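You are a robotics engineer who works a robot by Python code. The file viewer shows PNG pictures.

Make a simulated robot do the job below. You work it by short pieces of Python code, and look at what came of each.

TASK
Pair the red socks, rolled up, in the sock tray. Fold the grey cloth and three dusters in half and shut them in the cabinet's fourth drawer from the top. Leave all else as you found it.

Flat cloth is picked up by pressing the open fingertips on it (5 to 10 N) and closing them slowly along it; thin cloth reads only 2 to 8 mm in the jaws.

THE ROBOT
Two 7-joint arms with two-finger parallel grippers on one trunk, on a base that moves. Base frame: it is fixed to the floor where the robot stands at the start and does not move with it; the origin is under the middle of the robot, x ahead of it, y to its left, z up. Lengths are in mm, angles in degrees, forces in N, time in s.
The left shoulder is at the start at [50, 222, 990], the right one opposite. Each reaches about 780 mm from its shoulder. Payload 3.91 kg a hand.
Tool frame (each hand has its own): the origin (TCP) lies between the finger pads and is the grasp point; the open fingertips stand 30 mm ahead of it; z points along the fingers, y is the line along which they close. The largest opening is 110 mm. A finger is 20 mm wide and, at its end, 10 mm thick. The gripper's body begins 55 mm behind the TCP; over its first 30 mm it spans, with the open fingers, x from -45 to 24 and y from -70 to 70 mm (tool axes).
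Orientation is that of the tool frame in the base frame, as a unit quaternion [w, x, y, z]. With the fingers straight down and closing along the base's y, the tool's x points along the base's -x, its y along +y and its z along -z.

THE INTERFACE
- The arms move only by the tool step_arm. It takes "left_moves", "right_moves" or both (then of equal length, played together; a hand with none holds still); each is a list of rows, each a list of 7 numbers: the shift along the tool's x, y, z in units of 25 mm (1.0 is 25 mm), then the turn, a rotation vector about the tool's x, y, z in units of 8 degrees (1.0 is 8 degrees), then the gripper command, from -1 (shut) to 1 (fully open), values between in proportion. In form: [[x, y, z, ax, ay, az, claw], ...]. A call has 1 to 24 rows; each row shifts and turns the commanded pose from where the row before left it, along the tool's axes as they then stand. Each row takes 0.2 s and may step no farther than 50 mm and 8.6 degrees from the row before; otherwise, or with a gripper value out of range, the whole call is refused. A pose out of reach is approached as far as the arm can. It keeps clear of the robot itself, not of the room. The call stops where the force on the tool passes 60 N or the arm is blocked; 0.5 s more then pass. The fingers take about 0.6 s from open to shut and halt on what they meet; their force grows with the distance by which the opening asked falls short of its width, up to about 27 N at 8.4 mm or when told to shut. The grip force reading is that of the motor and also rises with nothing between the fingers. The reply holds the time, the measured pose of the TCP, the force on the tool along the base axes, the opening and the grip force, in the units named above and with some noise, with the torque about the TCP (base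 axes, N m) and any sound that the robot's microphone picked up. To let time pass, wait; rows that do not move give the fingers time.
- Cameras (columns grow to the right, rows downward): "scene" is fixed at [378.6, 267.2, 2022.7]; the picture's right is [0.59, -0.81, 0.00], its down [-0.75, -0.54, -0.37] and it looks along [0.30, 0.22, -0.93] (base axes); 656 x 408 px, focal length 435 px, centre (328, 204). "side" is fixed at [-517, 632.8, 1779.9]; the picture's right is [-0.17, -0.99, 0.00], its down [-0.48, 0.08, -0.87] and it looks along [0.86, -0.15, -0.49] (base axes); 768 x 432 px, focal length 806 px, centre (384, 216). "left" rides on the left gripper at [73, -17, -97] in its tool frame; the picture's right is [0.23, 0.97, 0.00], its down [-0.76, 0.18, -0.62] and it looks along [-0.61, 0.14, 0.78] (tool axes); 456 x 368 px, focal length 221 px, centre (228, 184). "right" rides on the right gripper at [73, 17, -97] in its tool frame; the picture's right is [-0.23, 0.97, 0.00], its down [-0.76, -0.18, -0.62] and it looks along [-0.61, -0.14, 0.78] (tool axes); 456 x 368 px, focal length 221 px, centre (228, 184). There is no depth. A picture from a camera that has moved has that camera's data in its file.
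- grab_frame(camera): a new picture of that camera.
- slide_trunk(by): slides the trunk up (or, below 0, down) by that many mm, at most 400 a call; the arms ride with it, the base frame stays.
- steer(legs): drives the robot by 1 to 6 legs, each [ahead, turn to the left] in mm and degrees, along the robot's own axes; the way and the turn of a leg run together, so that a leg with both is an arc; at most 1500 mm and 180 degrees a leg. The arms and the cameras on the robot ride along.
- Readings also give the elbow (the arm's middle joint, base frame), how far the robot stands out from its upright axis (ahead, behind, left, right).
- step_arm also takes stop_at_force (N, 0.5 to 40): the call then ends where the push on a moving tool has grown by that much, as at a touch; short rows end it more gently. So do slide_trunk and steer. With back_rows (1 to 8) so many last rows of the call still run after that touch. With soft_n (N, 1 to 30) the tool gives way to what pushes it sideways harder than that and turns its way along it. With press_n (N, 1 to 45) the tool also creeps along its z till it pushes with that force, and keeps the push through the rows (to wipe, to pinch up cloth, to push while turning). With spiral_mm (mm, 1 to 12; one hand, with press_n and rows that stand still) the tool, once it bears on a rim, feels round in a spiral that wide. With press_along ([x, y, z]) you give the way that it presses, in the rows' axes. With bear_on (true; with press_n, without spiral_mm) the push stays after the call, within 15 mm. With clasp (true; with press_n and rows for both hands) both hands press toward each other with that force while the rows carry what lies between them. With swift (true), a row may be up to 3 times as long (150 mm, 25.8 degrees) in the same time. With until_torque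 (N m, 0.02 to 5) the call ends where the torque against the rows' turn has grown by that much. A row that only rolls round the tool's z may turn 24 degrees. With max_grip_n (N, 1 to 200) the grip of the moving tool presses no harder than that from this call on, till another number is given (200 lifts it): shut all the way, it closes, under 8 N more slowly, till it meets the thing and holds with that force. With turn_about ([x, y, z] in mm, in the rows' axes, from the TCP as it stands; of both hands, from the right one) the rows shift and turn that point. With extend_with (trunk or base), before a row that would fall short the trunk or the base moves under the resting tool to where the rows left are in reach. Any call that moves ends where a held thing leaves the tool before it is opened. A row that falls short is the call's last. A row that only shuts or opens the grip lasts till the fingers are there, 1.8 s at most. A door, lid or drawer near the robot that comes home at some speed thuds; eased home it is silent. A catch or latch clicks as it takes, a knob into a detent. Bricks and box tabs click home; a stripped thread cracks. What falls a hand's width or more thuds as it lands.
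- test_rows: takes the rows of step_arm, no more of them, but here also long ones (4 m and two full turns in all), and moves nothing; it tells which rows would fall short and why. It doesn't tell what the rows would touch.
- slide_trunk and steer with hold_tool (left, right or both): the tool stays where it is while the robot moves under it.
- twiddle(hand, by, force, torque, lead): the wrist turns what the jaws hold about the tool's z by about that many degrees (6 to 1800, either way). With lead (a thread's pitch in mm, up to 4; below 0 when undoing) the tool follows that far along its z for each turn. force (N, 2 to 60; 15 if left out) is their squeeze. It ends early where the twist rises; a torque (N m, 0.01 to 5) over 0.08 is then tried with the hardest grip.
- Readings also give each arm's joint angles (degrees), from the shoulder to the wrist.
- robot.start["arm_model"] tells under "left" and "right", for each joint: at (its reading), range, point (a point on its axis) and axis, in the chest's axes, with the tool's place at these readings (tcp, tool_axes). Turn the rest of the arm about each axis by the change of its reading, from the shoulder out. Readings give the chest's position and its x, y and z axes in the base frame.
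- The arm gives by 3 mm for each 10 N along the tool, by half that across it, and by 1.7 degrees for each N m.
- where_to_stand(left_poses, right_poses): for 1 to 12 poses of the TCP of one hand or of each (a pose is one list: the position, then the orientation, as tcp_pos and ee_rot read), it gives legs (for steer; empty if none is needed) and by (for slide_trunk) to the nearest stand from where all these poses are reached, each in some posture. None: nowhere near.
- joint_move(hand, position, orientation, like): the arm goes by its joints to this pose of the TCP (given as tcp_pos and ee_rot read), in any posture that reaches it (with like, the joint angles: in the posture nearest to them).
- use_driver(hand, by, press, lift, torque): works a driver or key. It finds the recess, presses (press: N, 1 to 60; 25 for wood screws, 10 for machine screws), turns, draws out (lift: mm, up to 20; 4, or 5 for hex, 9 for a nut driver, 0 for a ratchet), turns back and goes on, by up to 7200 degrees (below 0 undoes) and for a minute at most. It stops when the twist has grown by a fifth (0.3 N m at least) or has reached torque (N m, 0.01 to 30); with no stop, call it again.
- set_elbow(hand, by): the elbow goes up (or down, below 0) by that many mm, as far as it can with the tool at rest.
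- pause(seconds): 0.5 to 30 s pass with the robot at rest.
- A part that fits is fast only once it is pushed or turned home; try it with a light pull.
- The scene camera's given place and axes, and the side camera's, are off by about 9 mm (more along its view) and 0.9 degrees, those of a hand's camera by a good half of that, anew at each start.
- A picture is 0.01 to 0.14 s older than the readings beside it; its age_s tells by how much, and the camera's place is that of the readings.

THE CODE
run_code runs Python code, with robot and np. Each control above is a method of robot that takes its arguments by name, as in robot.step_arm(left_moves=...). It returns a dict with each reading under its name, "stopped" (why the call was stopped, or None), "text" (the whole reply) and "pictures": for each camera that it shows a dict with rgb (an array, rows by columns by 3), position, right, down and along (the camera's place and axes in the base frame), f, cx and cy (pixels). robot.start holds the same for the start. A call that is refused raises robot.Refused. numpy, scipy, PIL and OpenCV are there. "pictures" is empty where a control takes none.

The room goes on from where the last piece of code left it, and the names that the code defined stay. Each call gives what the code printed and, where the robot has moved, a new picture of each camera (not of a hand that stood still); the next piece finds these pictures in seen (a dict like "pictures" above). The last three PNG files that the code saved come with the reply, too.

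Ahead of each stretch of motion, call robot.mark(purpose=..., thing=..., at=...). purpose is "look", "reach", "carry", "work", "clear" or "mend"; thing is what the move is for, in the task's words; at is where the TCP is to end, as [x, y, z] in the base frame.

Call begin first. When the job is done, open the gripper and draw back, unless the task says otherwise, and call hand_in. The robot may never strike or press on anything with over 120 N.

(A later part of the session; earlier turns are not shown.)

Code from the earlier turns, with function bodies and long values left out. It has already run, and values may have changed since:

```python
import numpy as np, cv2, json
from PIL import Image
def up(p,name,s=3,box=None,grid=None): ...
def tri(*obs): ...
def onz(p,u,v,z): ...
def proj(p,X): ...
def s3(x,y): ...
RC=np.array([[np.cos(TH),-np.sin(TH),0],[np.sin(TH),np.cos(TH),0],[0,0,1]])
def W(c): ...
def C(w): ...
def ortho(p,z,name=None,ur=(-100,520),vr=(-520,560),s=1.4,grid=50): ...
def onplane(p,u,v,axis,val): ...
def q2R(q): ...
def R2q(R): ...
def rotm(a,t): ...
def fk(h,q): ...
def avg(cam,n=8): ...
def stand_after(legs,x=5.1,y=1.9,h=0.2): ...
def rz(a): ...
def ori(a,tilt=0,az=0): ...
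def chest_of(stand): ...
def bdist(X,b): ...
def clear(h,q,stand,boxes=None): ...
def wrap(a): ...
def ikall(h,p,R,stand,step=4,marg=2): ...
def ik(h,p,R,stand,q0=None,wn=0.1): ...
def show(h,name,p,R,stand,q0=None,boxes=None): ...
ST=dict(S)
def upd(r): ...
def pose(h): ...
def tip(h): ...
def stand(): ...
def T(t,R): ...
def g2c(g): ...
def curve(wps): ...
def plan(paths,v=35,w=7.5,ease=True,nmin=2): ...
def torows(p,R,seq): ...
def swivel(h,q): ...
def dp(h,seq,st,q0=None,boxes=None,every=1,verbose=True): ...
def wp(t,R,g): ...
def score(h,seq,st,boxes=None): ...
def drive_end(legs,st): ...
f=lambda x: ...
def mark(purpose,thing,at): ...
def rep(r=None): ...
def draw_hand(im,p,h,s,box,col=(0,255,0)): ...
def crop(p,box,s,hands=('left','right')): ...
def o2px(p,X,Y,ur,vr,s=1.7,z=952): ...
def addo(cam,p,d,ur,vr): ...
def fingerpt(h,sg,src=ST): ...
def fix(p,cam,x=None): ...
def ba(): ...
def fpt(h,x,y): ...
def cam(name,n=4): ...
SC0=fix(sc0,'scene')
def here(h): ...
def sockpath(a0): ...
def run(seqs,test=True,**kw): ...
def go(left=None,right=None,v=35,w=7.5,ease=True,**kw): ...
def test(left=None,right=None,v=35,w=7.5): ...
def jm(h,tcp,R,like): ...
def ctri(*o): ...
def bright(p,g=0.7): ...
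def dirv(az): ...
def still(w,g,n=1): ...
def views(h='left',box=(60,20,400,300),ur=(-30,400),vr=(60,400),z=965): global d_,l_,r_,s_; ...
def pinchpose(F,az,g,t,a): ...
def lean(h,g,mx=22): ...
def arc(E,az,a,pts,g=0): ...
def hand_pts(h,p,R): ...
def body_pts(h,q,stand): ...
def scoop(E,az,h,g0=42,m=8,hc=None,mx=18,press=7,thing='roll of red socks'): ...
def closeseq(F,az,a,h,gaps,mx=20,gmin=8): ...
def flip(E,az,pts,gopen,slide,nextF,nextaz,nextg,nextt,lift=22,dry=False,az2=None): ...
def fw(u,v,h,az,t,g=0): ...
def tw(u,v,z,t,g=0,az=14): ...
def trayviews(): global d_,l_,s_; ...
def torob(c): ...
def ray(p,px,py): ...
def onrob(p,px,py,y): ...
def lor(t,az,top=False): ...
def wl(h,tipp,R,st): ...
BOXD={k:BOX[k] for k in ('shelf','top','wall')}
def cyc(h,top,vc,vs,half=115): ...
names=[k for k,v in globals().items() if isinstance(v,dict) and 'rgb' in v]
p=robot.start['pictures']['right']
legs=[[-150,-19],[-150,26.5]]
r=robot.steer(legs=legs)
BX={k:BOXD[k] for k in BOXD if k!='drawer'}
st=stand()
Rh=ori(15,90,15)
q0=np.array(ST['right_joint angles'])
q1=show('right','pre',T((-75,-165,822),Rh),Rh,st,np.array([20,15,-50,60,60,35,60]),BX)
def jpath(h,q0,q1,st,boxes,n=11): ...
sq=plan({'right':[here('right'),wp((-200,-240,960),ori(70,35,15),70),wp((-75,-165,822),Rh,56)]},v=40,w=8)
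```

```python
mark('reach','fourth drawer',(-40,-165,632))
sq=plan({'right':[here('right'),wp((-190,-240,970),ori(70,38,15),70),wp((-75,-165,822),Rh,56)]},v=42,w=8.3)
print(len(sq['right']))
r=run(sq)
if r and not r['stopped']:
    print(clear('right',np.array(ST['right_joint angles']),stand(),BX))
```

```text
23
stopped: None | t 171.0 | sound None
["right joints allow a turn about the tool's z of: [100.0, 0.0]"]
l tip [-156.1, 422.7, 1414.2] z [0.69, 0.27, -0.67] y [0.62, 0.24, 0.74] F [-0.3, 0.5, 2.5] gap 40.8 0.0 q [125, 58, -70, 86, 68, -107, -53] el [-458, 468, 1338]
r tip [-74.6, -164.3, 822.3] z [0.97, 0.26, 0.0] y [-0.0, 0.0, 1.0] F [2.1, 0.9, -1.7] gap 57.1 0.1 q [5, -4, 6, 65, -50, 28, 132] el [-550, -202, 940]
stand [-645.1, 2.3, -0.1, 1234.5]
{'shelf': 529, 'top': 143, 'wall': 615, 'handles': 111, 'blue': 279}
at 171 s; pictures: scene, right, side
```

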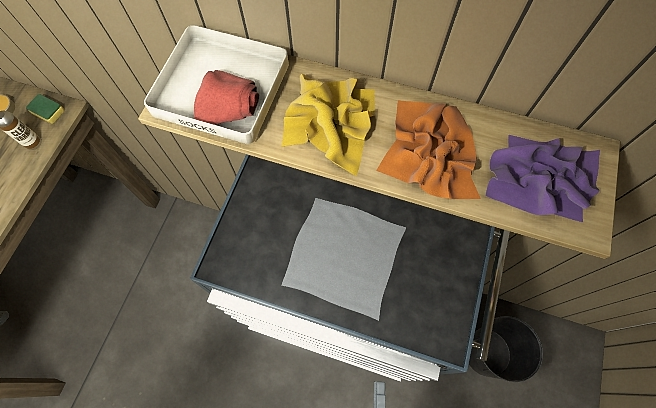

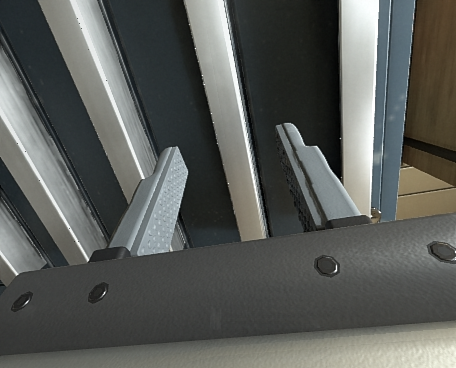

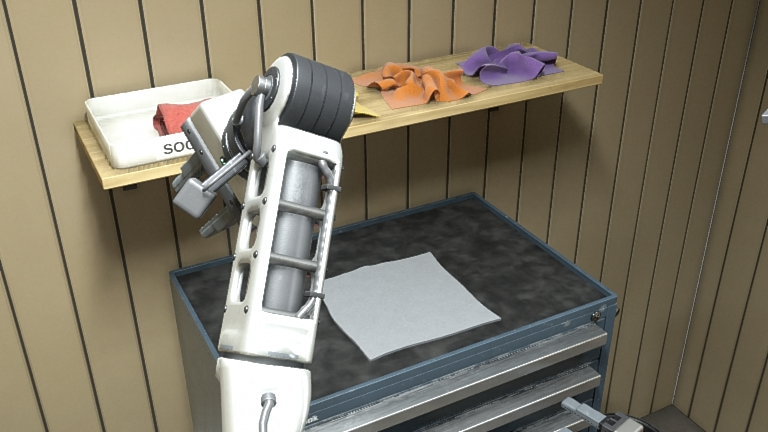

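```python
rA=cam('right',4)
r=robot.slide_trunk(by=-190);rep(r);print(r['stands out'])
rB=cam('right',4)
def overlay(p,lines,name,s=2.5):
    import cv2
    im=cv2.resize(np.array(p['rgb']).clip(0,255).astype(np.uint8),None,fx=s,fy=s,interpolation=cv2.INTER_CUBIC)
    for a,b,col in lines:
        for t in np.linspace(0,1,40):
            x=np.array(a)*(1-t)+np.array(b)*t
            if (W(x)-p['position'])@np.array(p['along'])>20:
                u,v=proj(p,W(x));cv2.circle(im,(int(u*s),int(v*s)),1,col,-1)
    Image.fromarray(im).save(name)
HL=[((-33,-281,z-d),(-33,100,z-d),(255,0,0) if z==643 else (0,255,0)) for z in (925,831,737,643,548) for d in (0,22)]
overlay(rA,HL,'a.png');overlay(rB,HL,'b.png')
```

```text
stopped: None | t 173.8 | sound None
l tip [-155.9, 422.8, 1224.9] z [0.69, 0.27, -0.67] y [0.62, 0.24, 0.74] F [-1.2, -0.5, 3.9] gap 40.8 0.0 q [125, 58, -70, 85, 68, -107, -53] el [-457, 467, 1148]
r tip [-74.3, -164.3, 632.7] z [0.97, 0.26, 0.0] y [-0.0, 0.0, 1.0] F [1.7, -0.3, -1.2] gap 57.1 0.1 q [5, -4, 6, 65, -50, 28, 132] el [-550, -204, 750]
stand [-645.0, 2.2, -0.1, 1044.0]
[570.0, 290.0, 530.0, 290.0]
at 174 s; pictures: scene, right, left, side, a.png, b.png
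```

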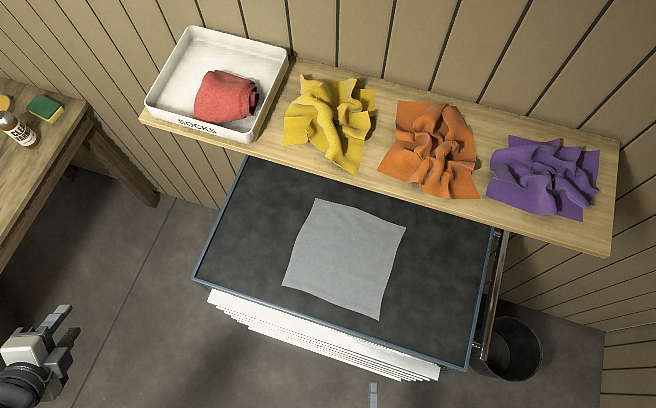

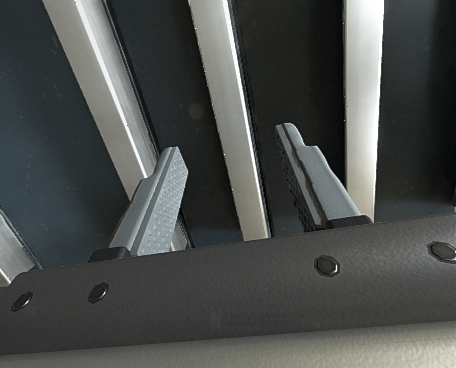

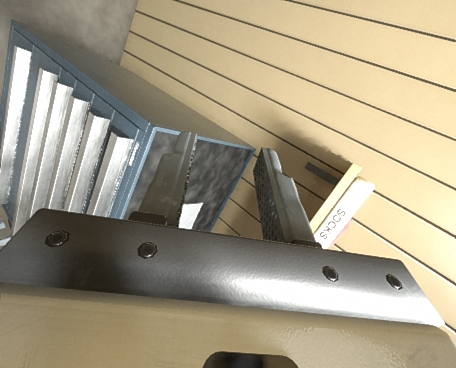

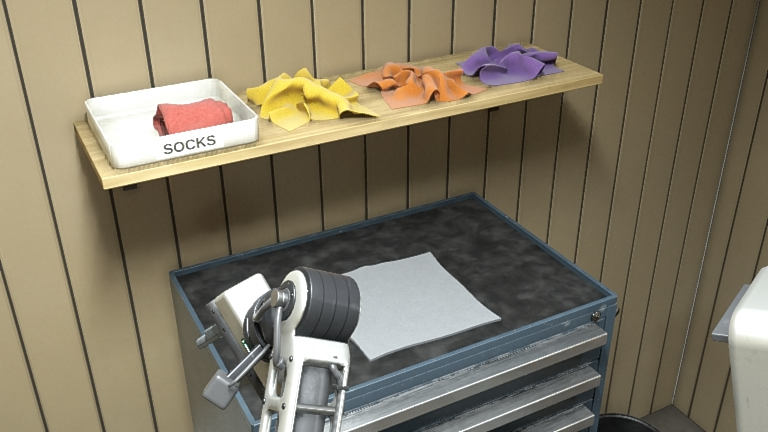

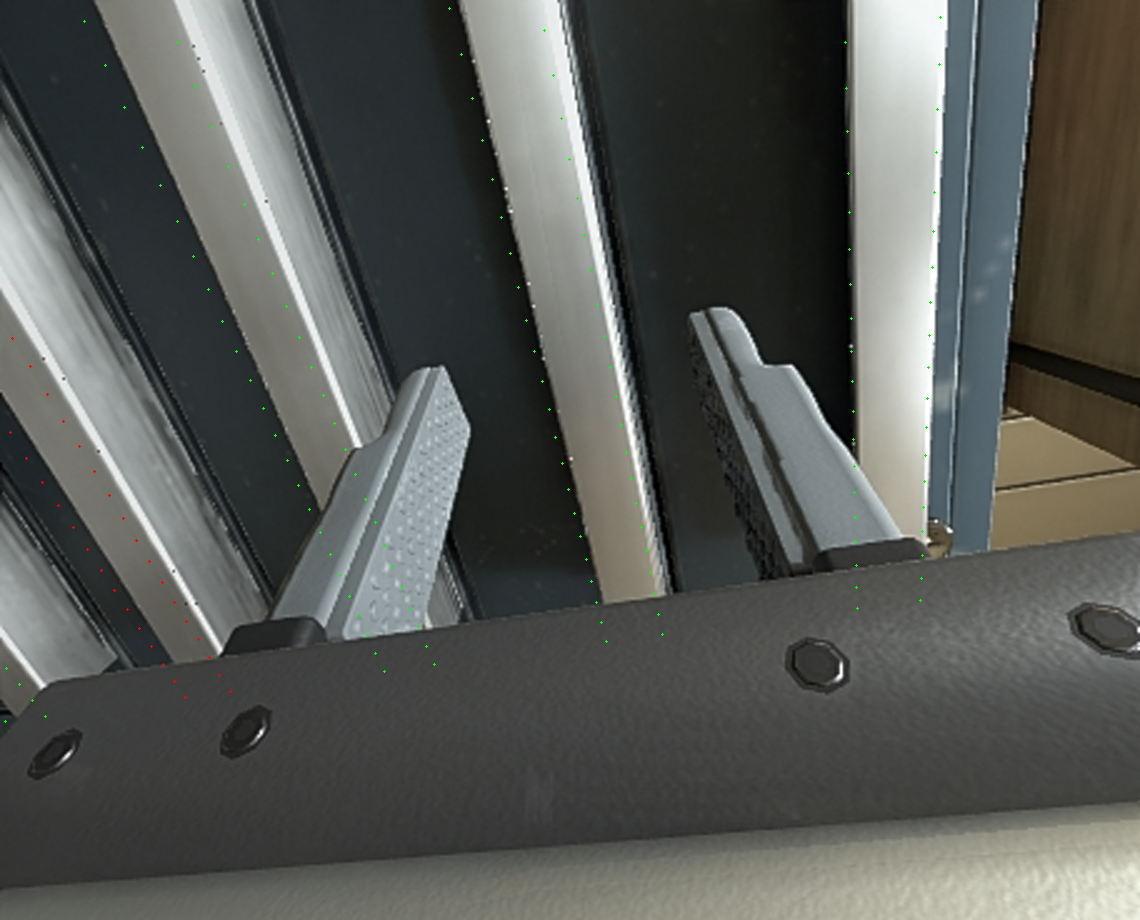

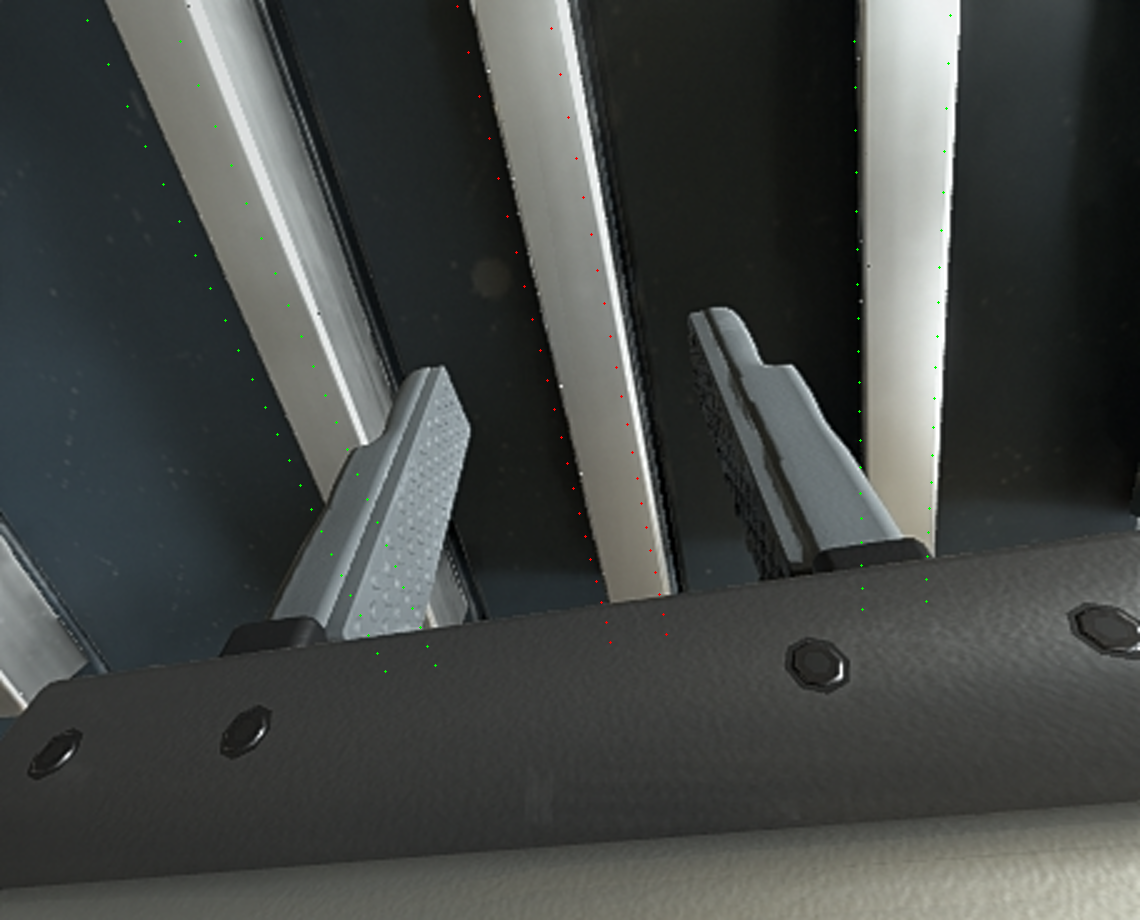

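```python
for px,py in [(200,50),(232,50),(229,180),(256,180)]:
    print(onplane(rB,px,py,0,-33).round(1))
G=wp((-9,-160,635),Rh,56)
sq=plan({'right':[here('right'),G]},v=22)['right']+still(G,0,1)+plan({'right':[(G[0],G[1],0),wp((-259,-160,635),Rh,0)]},v=20)['right']
print(len(sq),robot.test_rows(right_moves=torows(*pose('right'),sq))['text'])
qs=dp('right',sq,stand(),np.array(ST['right_joint angles']),BX,every=3)
```

```text
[ -33.  -102.8  624.7]
[ -33.  -107.5  645.5]
[ -33.  -198.3  623.7]
[ -33.  -202.6  645.6]
19 every row is in reach
0 [-90, -171, 633] [7, -3, 5, 62, -48, 27, 130] sw -6 {}
3 [-38, -168, 635] [20, -3, 5, 47, -42, 29, 124] sw -6 {'handles': 45}
6 [-69, -168, 635] [12, -3, 5, 57, -46, 27, 129] sw -6 {}
9 [-126, -168, 635] [0, -4, 5, 72, -50, 26, 133] sw -7 {}
12 [-184, -168, 635] [-11, -4, 4, 82, -50, 27, 133] sw -7 {}
15 [-241, -168, 635] [-21, -4, 4, 90, -46, 29, 130] sw -7 {}
18 [-288, -168, 635] [-29, -5, 4, 94, -42, 31, 126] sw -7 {}
max joint step 7.0 min clear {'shelf': (640, 3), 'top': (77, 3), 'wall': (549, 3), 'handles': (45, 3), 'blue': (274, 2)}
at 174 s; pictures: scene, side
```

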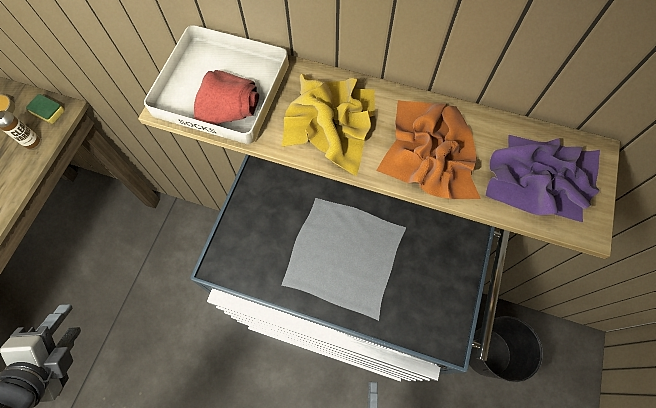

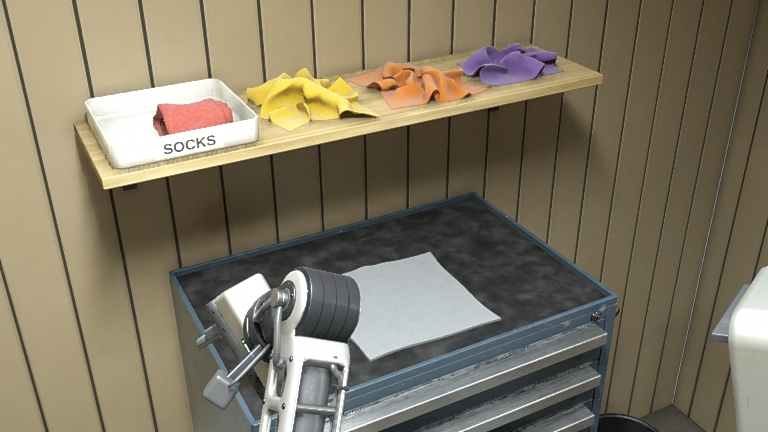

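```python
mark('reach','fourth drawer',G[0])
r=run({'right':plan({'right':[here('right'),G]},v=22)['right']+still(G,0,1)})
if not r['stopped']:
    mark('work','fourth drawer',T((-259,-160,635),Rh))
    p0,R0_=pose('right')
    r=run({'right':[(p0+np.array([-x,0,0]),R0_,0) for x in (4,9,15,22,30,40)]},stop_at_force=38)
```

```text
stopped: None | t 175.6 | sound None
["right joints allow a turn about the tool's z of: [90.0, -180.0]"]
l tip [-156.0, 422.8, 1224.3] z [0.69, 0.27, -0.67] y [0.62, 0.24, 0.74] F [-1.2, -0.4, 3.8] gap 40.8 0.0 q [125, 58, -70, 86, 69, -106, -53] el [-458, 468, 1148]
r tip [-9.2, -160.1, 635.5] z [0.97, 0.26, -0.0] y [0.0, -0.0, 1.0] F [2.7, -0.1, 0.3] gap 23.8 27.1 q [20, -3, 6, 46, -43, 30, 124] el [-476, -207, 772]
stand [-645.1, 2.2, -0.1, 1045.0]
stopped: None | t 177.7 | sound None
["right joints allow a turn about the tool's z of: [100.0, -10.0]"]
l tip [-156.0, 422.3, 1224.2] z [0.69, 0.27, -0.67] y [0.62, 0.24, 0.74] F [-1.3, -1.0, 3.9] gap 40.8 0.0 q [125, 58, -70, 86, 69, -107, -53] el [-458, 468, 1148]
r tip [-47.8, -160.1, 635.5] z [0.97, 0.25, -0.0] y [0.0, -0.0, 1.0] F [7.0, 2.8, -0.1] gap 23.8 26.6 q [10, -2, 3, 59, -44, 26, 128] el [-523, -209, 756]
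stand [-645.1, 2.3, -0.1, 1044.9]
at 178 s; pictures: scene, right, side
```

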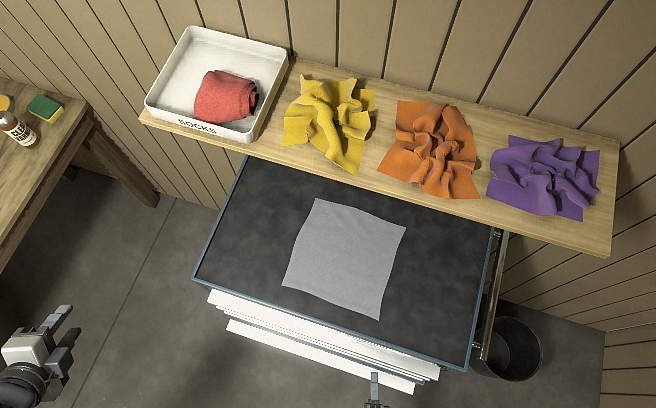

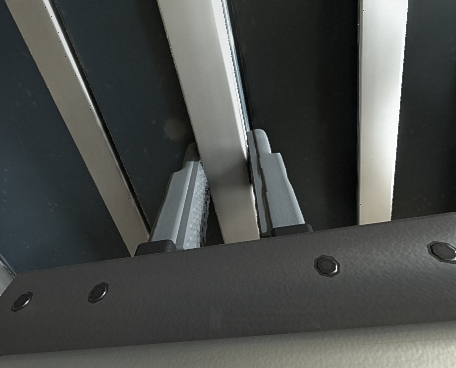

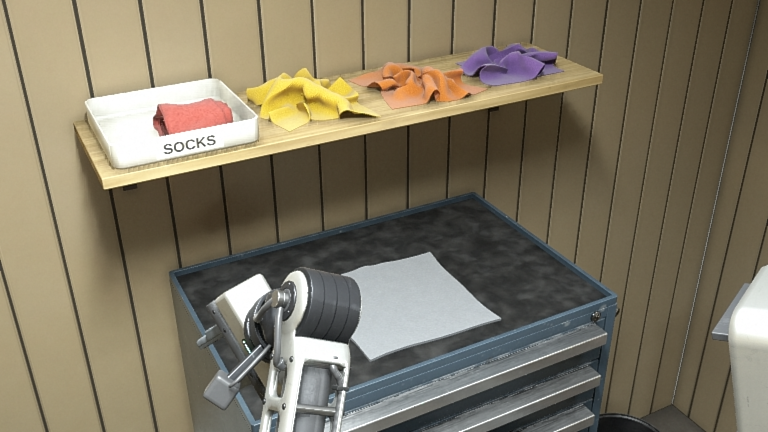

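```python
p0,R0_=pose('right')
r=go(right=[(p0+np.array([-206,0,0]),R0_,0)],v=22,soft_n=10)
s_=cam('scene',4);up(s_,'s.png',3,box=(130,250,500,408),grid=20)
l_=cam('left',4);up(l_,'l.png',4,box=(0,0,200,240),grid=20)
```

```text
stopped: None | t 180.2 | sound None
["right joints allow a turn about the tool's z of: [120.0, 0.0]", 'the right forearm leant on something, up to 13 N']
l tip [-155.8, 422.4, 1224.0] z [0.69, 0.27, -0.67] y [0.62, 0.24, 0.74] F [-0.8, -1.3, 3.6] gap 40.8 0.1 q [125, 58, -70, 86, 69, -106, -53] el [-458, 468, 1149]
r tip [-253.2, -159.4, 635.5] z [0.97, 0.25, 0.0] y [-0.0, -0.0, 1.0] F [6.7, 6.3, -0.8] gap 23.8 27.1 q [-28, 4, -5, 94, -20, 26, 110] el [-718, -237, 774]
stand [-645.0, 2.4, -0.1, 1045.3]
at 180 s; pictures: scene, right, side, s.png, l.png
```

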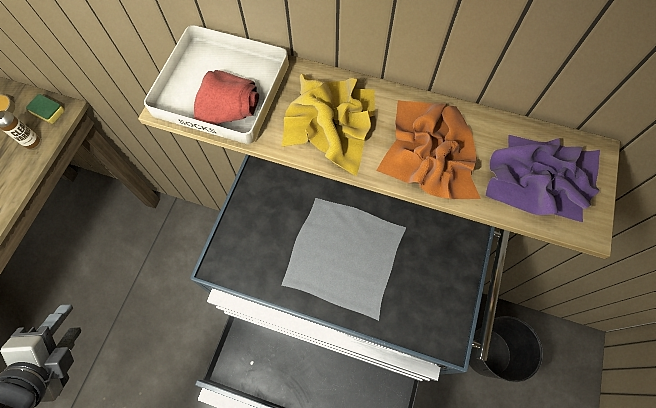

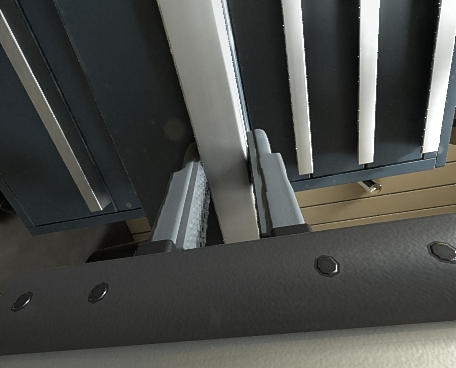

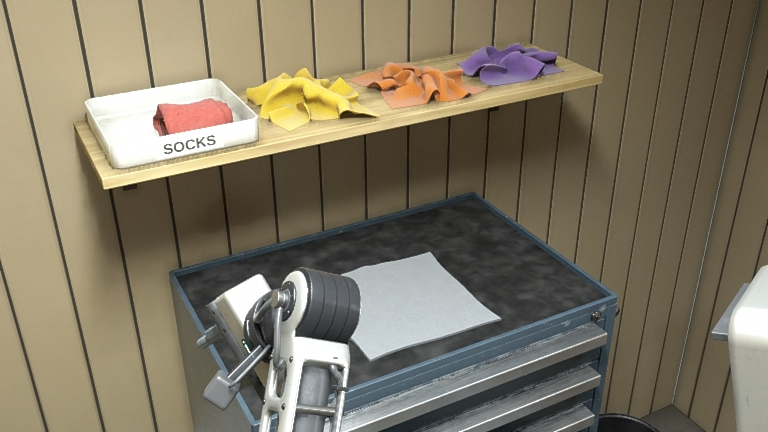

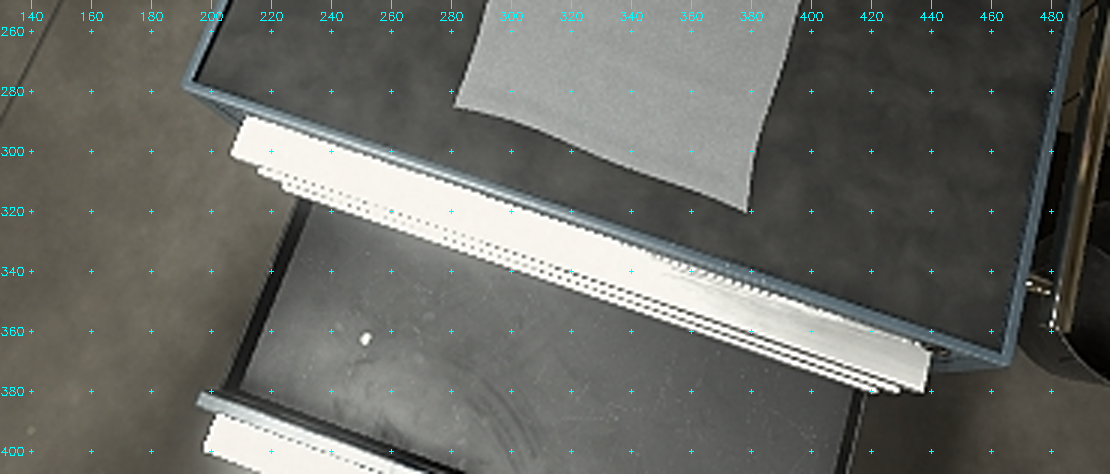

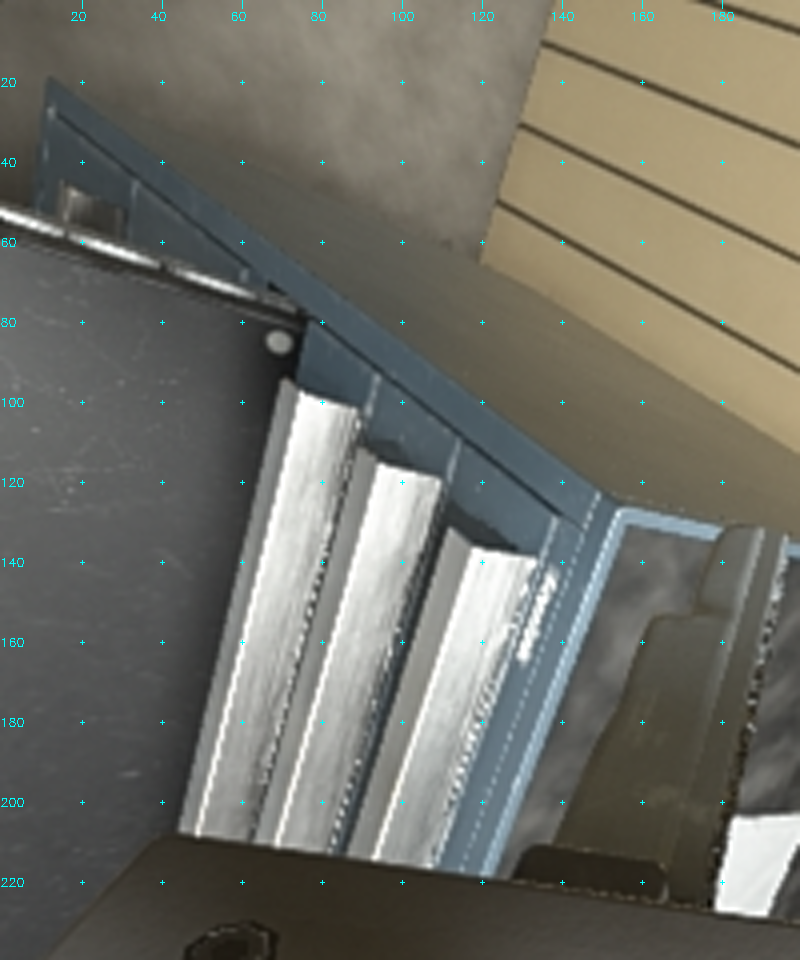

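```python
s_=cam('scene',8);l_=cam('left',8)
def br(p,g=0.6):
    q=dict(p);q['rgb']=((np.array(p['rgb'],float)/255)**g*255).clip(0,255).astype(np.uint8);return q
up(br(s_),'s.png',9,box=(185,305,290,408),grid=10)
up(br(s_),'s2.png',12,box=(380,365,440,408),grid=10)
up(br(l_),'l.png',10,box=(0,40,100,120),grid=10)
for z in (560,570,580):
    print(z,'floorL',C(onz(s_,232.5,320,z)).round(),C(onz(s_,209.5,379,z)).round(),'floorR',C(onz(s_,413,384,z)).round(),'dot',C(onz(s_,251.3,362.3,z)).round(),C(onz(l_,69,85,z)).round())
print(robot.pause.__doc__ if hasattr(robot.pause,'__doc__') else '')
```

```text
560 floorL [-33. 315. 560.] [-220.  313.  560.] floorR [ -40. -289.  560.] dot [-135.  208.  560.] [ 25. 286. 560.]
570 floorL [-34. 312. 570.] [-219.  311.  570.] floorR [ -40. -287.  570.] dot [-134.  207.  570.] [ 21. 288. 570.]
580 floorL [-34. 310. 580.] [-218.  308.  580.] floorR [ -41. -285.  580.] dot [-134.  205.  580.] [ 17. 290. 580.]
None
at 180 s; pictures: s.png, s2.png, l.png
```

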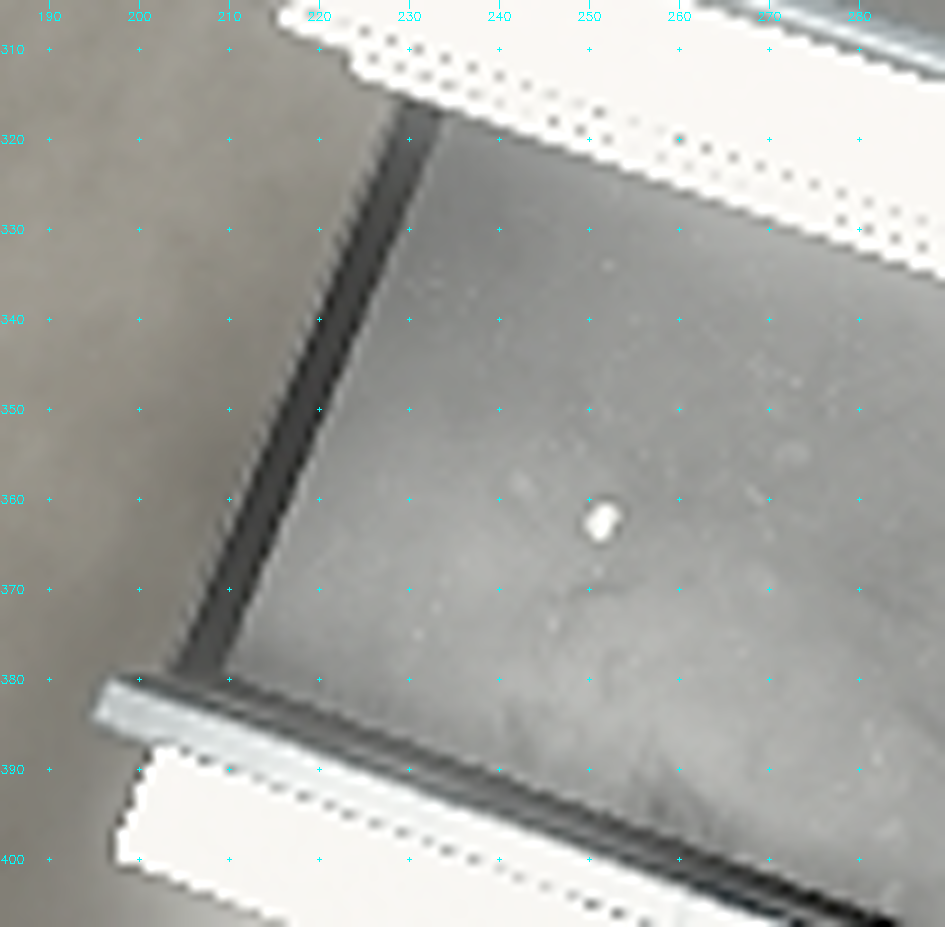

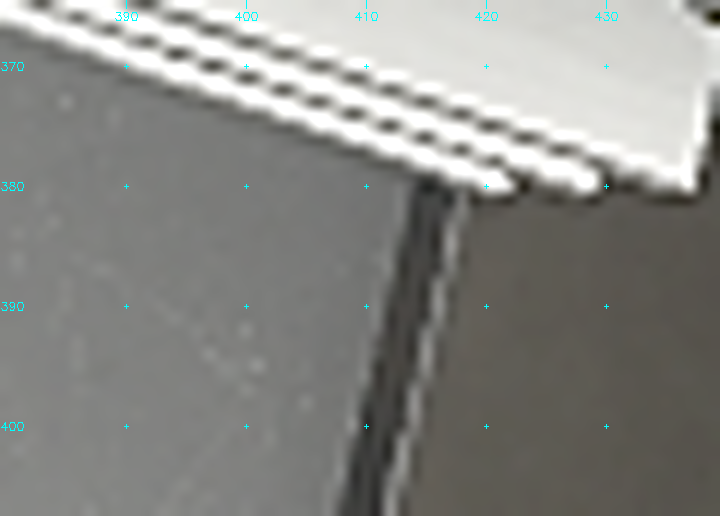

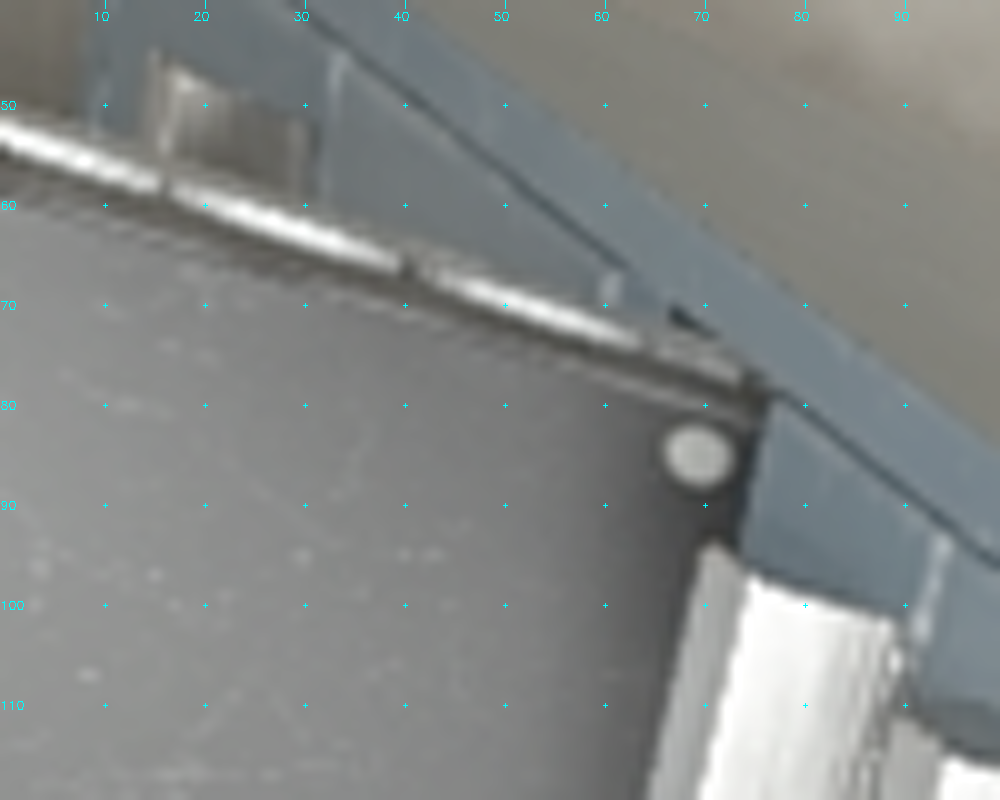

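```python
for z in (635,652): print(z,[C(onz(s_,*x,z)).round().tolist() for x in [(209,379),(284,407),(197.5,380),(270,407),(195,384.5),(201.5,387.5),(197,400)]])
mark('work','fourth drawer',T((-284,-160,635),Rh))
r=robot.set_elbow(hand='right',by=50);rep(r)
p0,R0_=pose('right')
r=go(right=[(p0+np.array([-31,0,0]),R0_,0)],v=14)
```

```text
635 [[-215.0, 296.0, 635.0], [-217.0, 61.0, 635.0], [-228.0, 327.0, 635.0], [-229.0, 99.0, 635.0], [-241.0, 329.0, 635.0], [-243.0, 308.0, 635.0], [-277.0, 306.0, 635.0]]
652 [[-214.0, 292.0, 652.0], [-216.0, 59.0, 652.0], [-226.0, 323.0, 652.0], [-228.0, 97.0, 652.0], [-240.0, 324.0, 652.0], [-241.0, 303.0, 652.0], [-275.0, 302.0, 652.0]]
stopped: None | t 182.8 | sound None
l tip [-156.0, 422.3, 1224.3] z [0.69, 0.27, -0.67] y [0.62, 0.24, 0.74] F [-1.3, -1.1, 3.6] gap 40.8 0.1 q [125, 58, -70, 86, 69, -106, -53] el [-458, 468, 1149]
r tip [-254.2, -160.3, 635.6] z [0.97, 0.25, 0.0] y [-0.0, 0.0, 1.0] F [4.3, 4.8, 0.2] gap 23.8 26.4 q [6, 44, -74, 94, 85, 59, 43] el [-567, -413, 820]
stand [-645.1, 2.4, -0.1, 1045.5]
NOT RUN 0 4 right hand would fall short: row 2, 3, 4 (row 2: the arm would meet the robot's body; short by 10.0 mm and 0.0 degrees; the last pose is in reach with the trunk moved by -100.0 mm; with extend_with the robot looks for a place from which the rows are in reach)
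at 183 s; pictures: scene, side
```

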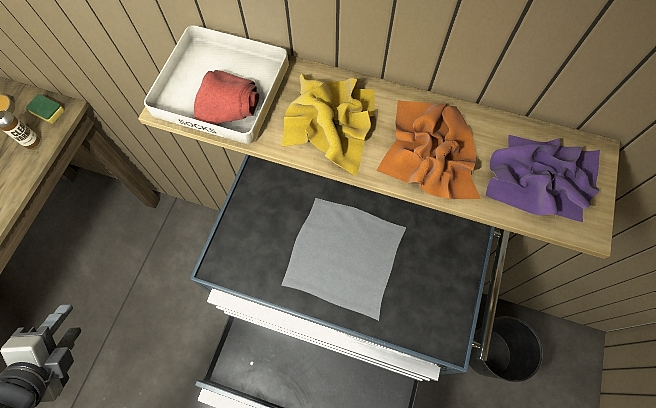

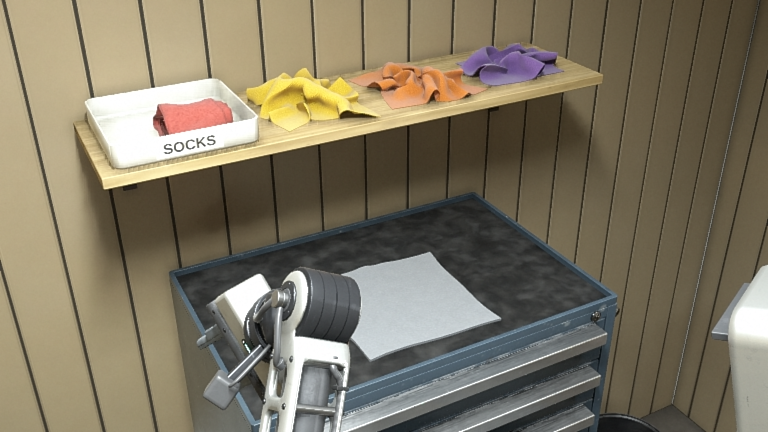

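```python
S1=cam('scene',10);D1=cam('side',10)
up(D1,'d.png',8,box=(235,50,395,140),grid=10)
up(D1,'d2.png',7,box=(345,35,570,115),grid=10)
up(S1,'s.png',8,box=(365,90,495,210),grid=10)
```

```text
at 183 s; pictures: d.png, d2.png, s.png
```

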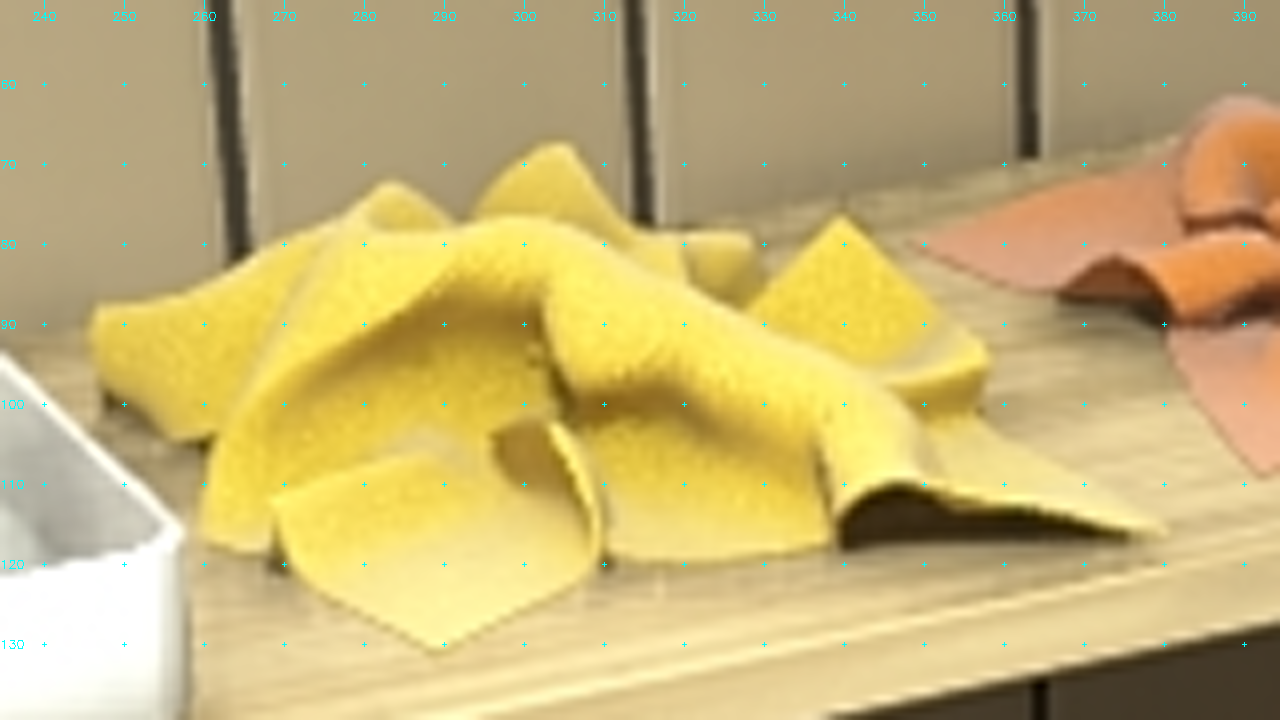

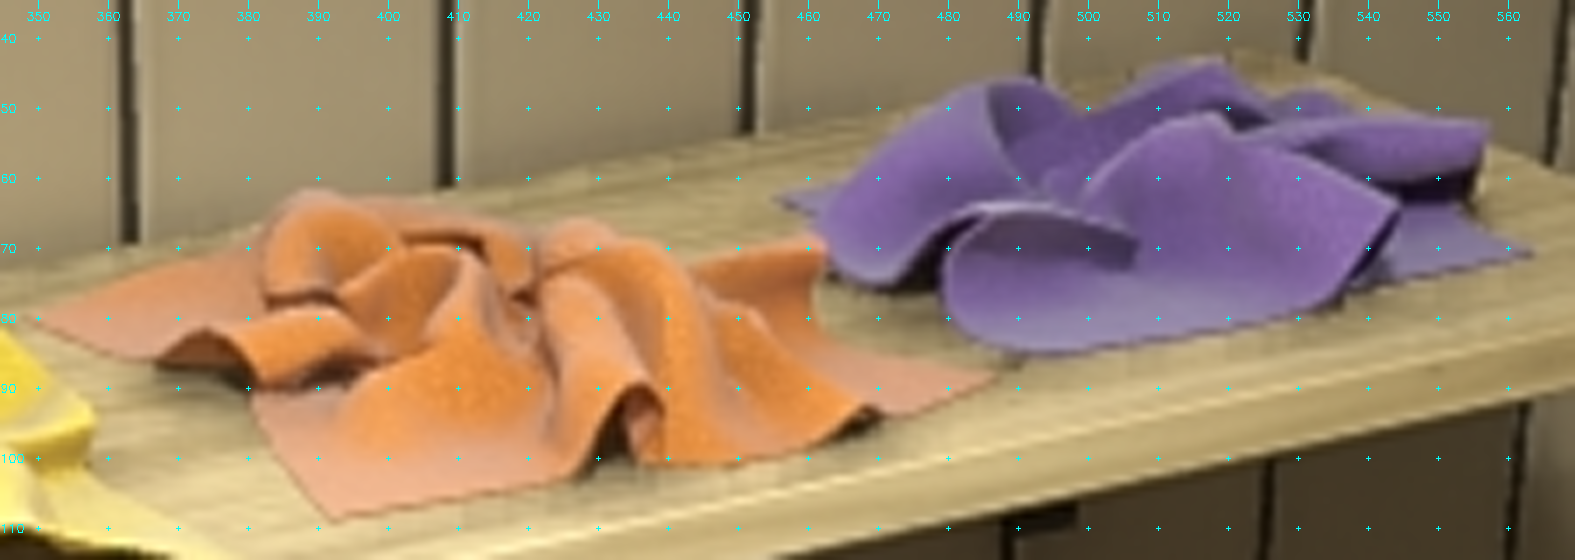

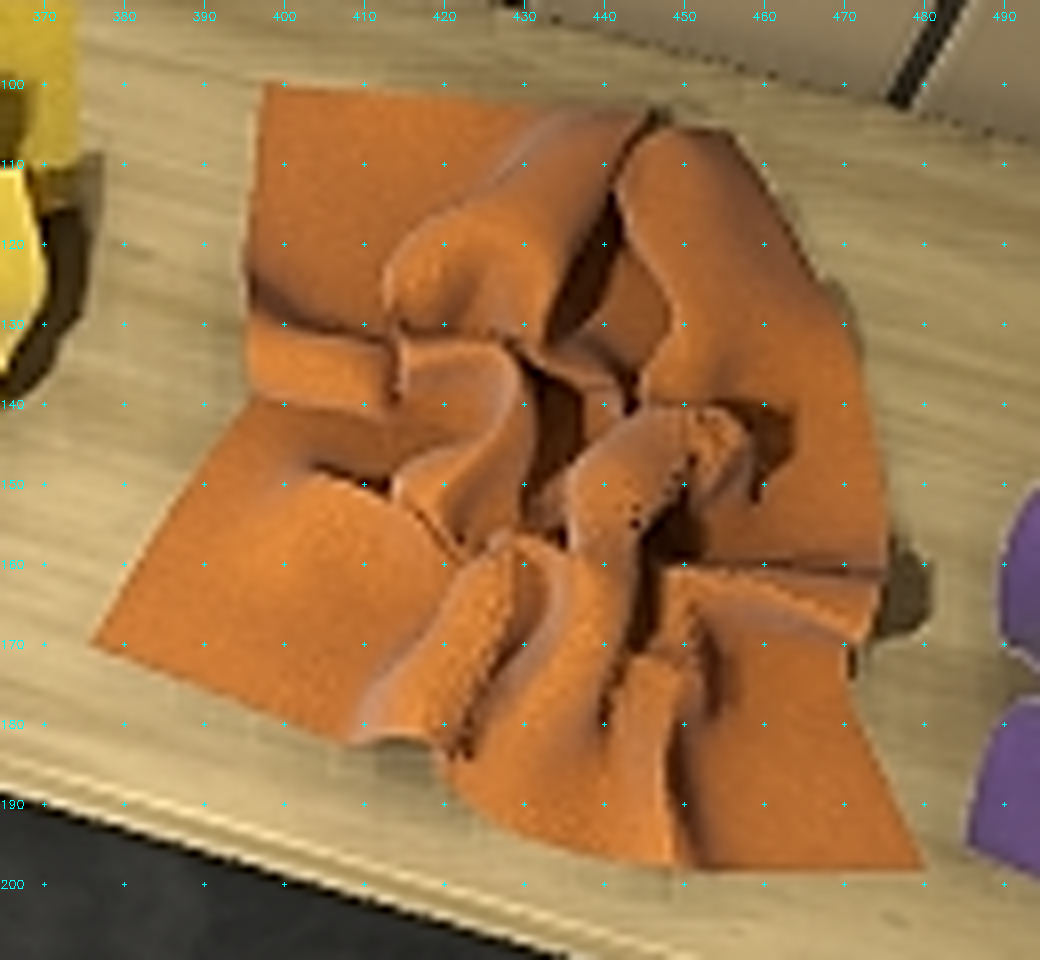

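```python
ortho(S1,962,'o.png',(10,340),(-170,180),3,grid=20)
BOXD['dfront']=([-278,-300,556],[-216,325,653])
BOXD['dL']=([-230,310,556],[0,316,640]);BOXD['dR']=([-230,-292,556],[0,-286,640]);BOXD['dfloor']=([-230,-290,556],[0,312,572])
BOXD.pop('drawer',None)
BOXD['handles']=([-34,-282,714],[0,302,926]);BOXD['top']=([-2,-331,0],[462,349,969])
def cw(c,t,az,g,up_=0):
    R=lor(t,az);return wp(np.array(c,float)-10*R[:,0]+[0,0,up_],R,g)
FL=np.array([55.6,132.7]);FR=np.array([47.3,-114.3])
cL=np.r_[FL+[19,-23],961.5];cR=np.r_[FR+[20,22],961.5]
p0,R0_=pose('right')
pr=[(p0+[-6,-22,0],R0_,48),(p0+[-42,-70,4],R0_,50),wp((-255,-240,760),ori(40,80,20),45),wp((-110,-170,990),ori(95,58,27),36),cw(cR,45,30,34,22)]
lw=here('left')
pl=[lw,lw,wp((-135,370,1200),ori(20,48,8),40),wp((-40,220,1100),ori(42,46,-14),36),cw(cL,45,-30,34,22)]
sq=plan({'left':[here('left')]+pl,'right':[here('right')]+pr},v=42,w=8.3)
n=len(sq['left']);print(n)
for h in sq: dp(h,sq[h],stand(),np.array(ST[h+'_joint angles']),BOXD,every=3)
idx=np.unique(np.linspace(0,n-1,min(n,24)).round().astype(int))
print(robot.test_rows(**{h+'_moves':torows(*pose(h),[s[i] for i in idx]) for h,s in sq.items()})['text'])
```

```text
19
0 [-177, 414, 1244] [125, 59, -71, 86, 69, -106, -53] sw 61 {}
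3 [-169, 394, 1235] [122, 59, -68, 88, 72, -104, -49] sw 61 {}
6 [-147, 347, 1208] [113, 57, -62, 91, 75, -99, -40] sw 61 {}
9 [-116, 298, 1176] [104, 52, -57, 92, 73, -95, -27] sw 61 {}
12 [-69, 234, 1128] [95, 43, -54, 88, 68, -89, -11] sw 61 {}
15 [2, 164, 1063] [88, 29, -54, 72, 65, -78, -2] sw 60 {}
18 [62, 117, 1012] [87, 15, -55, 48, 67, -68, -4] sw 57 {}
max joint step 10.0 min clear {'shelf': (224, 17), 'top': (64, 18), 'wall': (379, 18), 'handles': (87, 18), 'blue': (697, 18), 'dfront': (335, 17), 'dL': (354, 17), 'dR': (540, 18), 'dfloor': (421, 17)}
0 [-290, -191, 636] [-3, 45, -63, 94, 78, 54, 48] sw 80 {}
3 [-308, -248, 698] [-34, 48, -21, 112, 63, 29, 48] sw 85 {}
6 [-264, -247, 811] [-33, 31, 11, 134, 50, -25, 45] sw 48 {}
9 [-216, -226, 920] [0, 36, 9, 140, 47, -65, 49] sw 36 {}
12 [-144, -187, 1003] [41, 32, -11, 123, 48, -89, 37] sw 31 {}
15 [-36, -139, 1011] [61, 19, -23, 91, 43, -88, 12] sw 30 {}
18 [55, -99, 1012] [78, 5, -26, 51, 40, -79, -9] sw 27 {}
max joint step 20.0 min clear {'shelf': (229, 18), 'top': (59, 16), 'wall': (386, 18), 'handles': (89, 18), 'blue': (55, 2), 'dfront': (53, 0), 'dL': (465, 0), 'dR': (108, 0), 'dfloor': (101, 0)}
right hand would fall short: row 14, 15, 16, 17 (row 14: joint 2, 5 at its end (1 is at the shoulder); short by 38.0 mm and 7.0 degrees; another posture of the arm reaches the last pose; with extend_with the robot looks for a place from which the rows are in reach)
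at 183 s; pictures: scene, side, o.png
```

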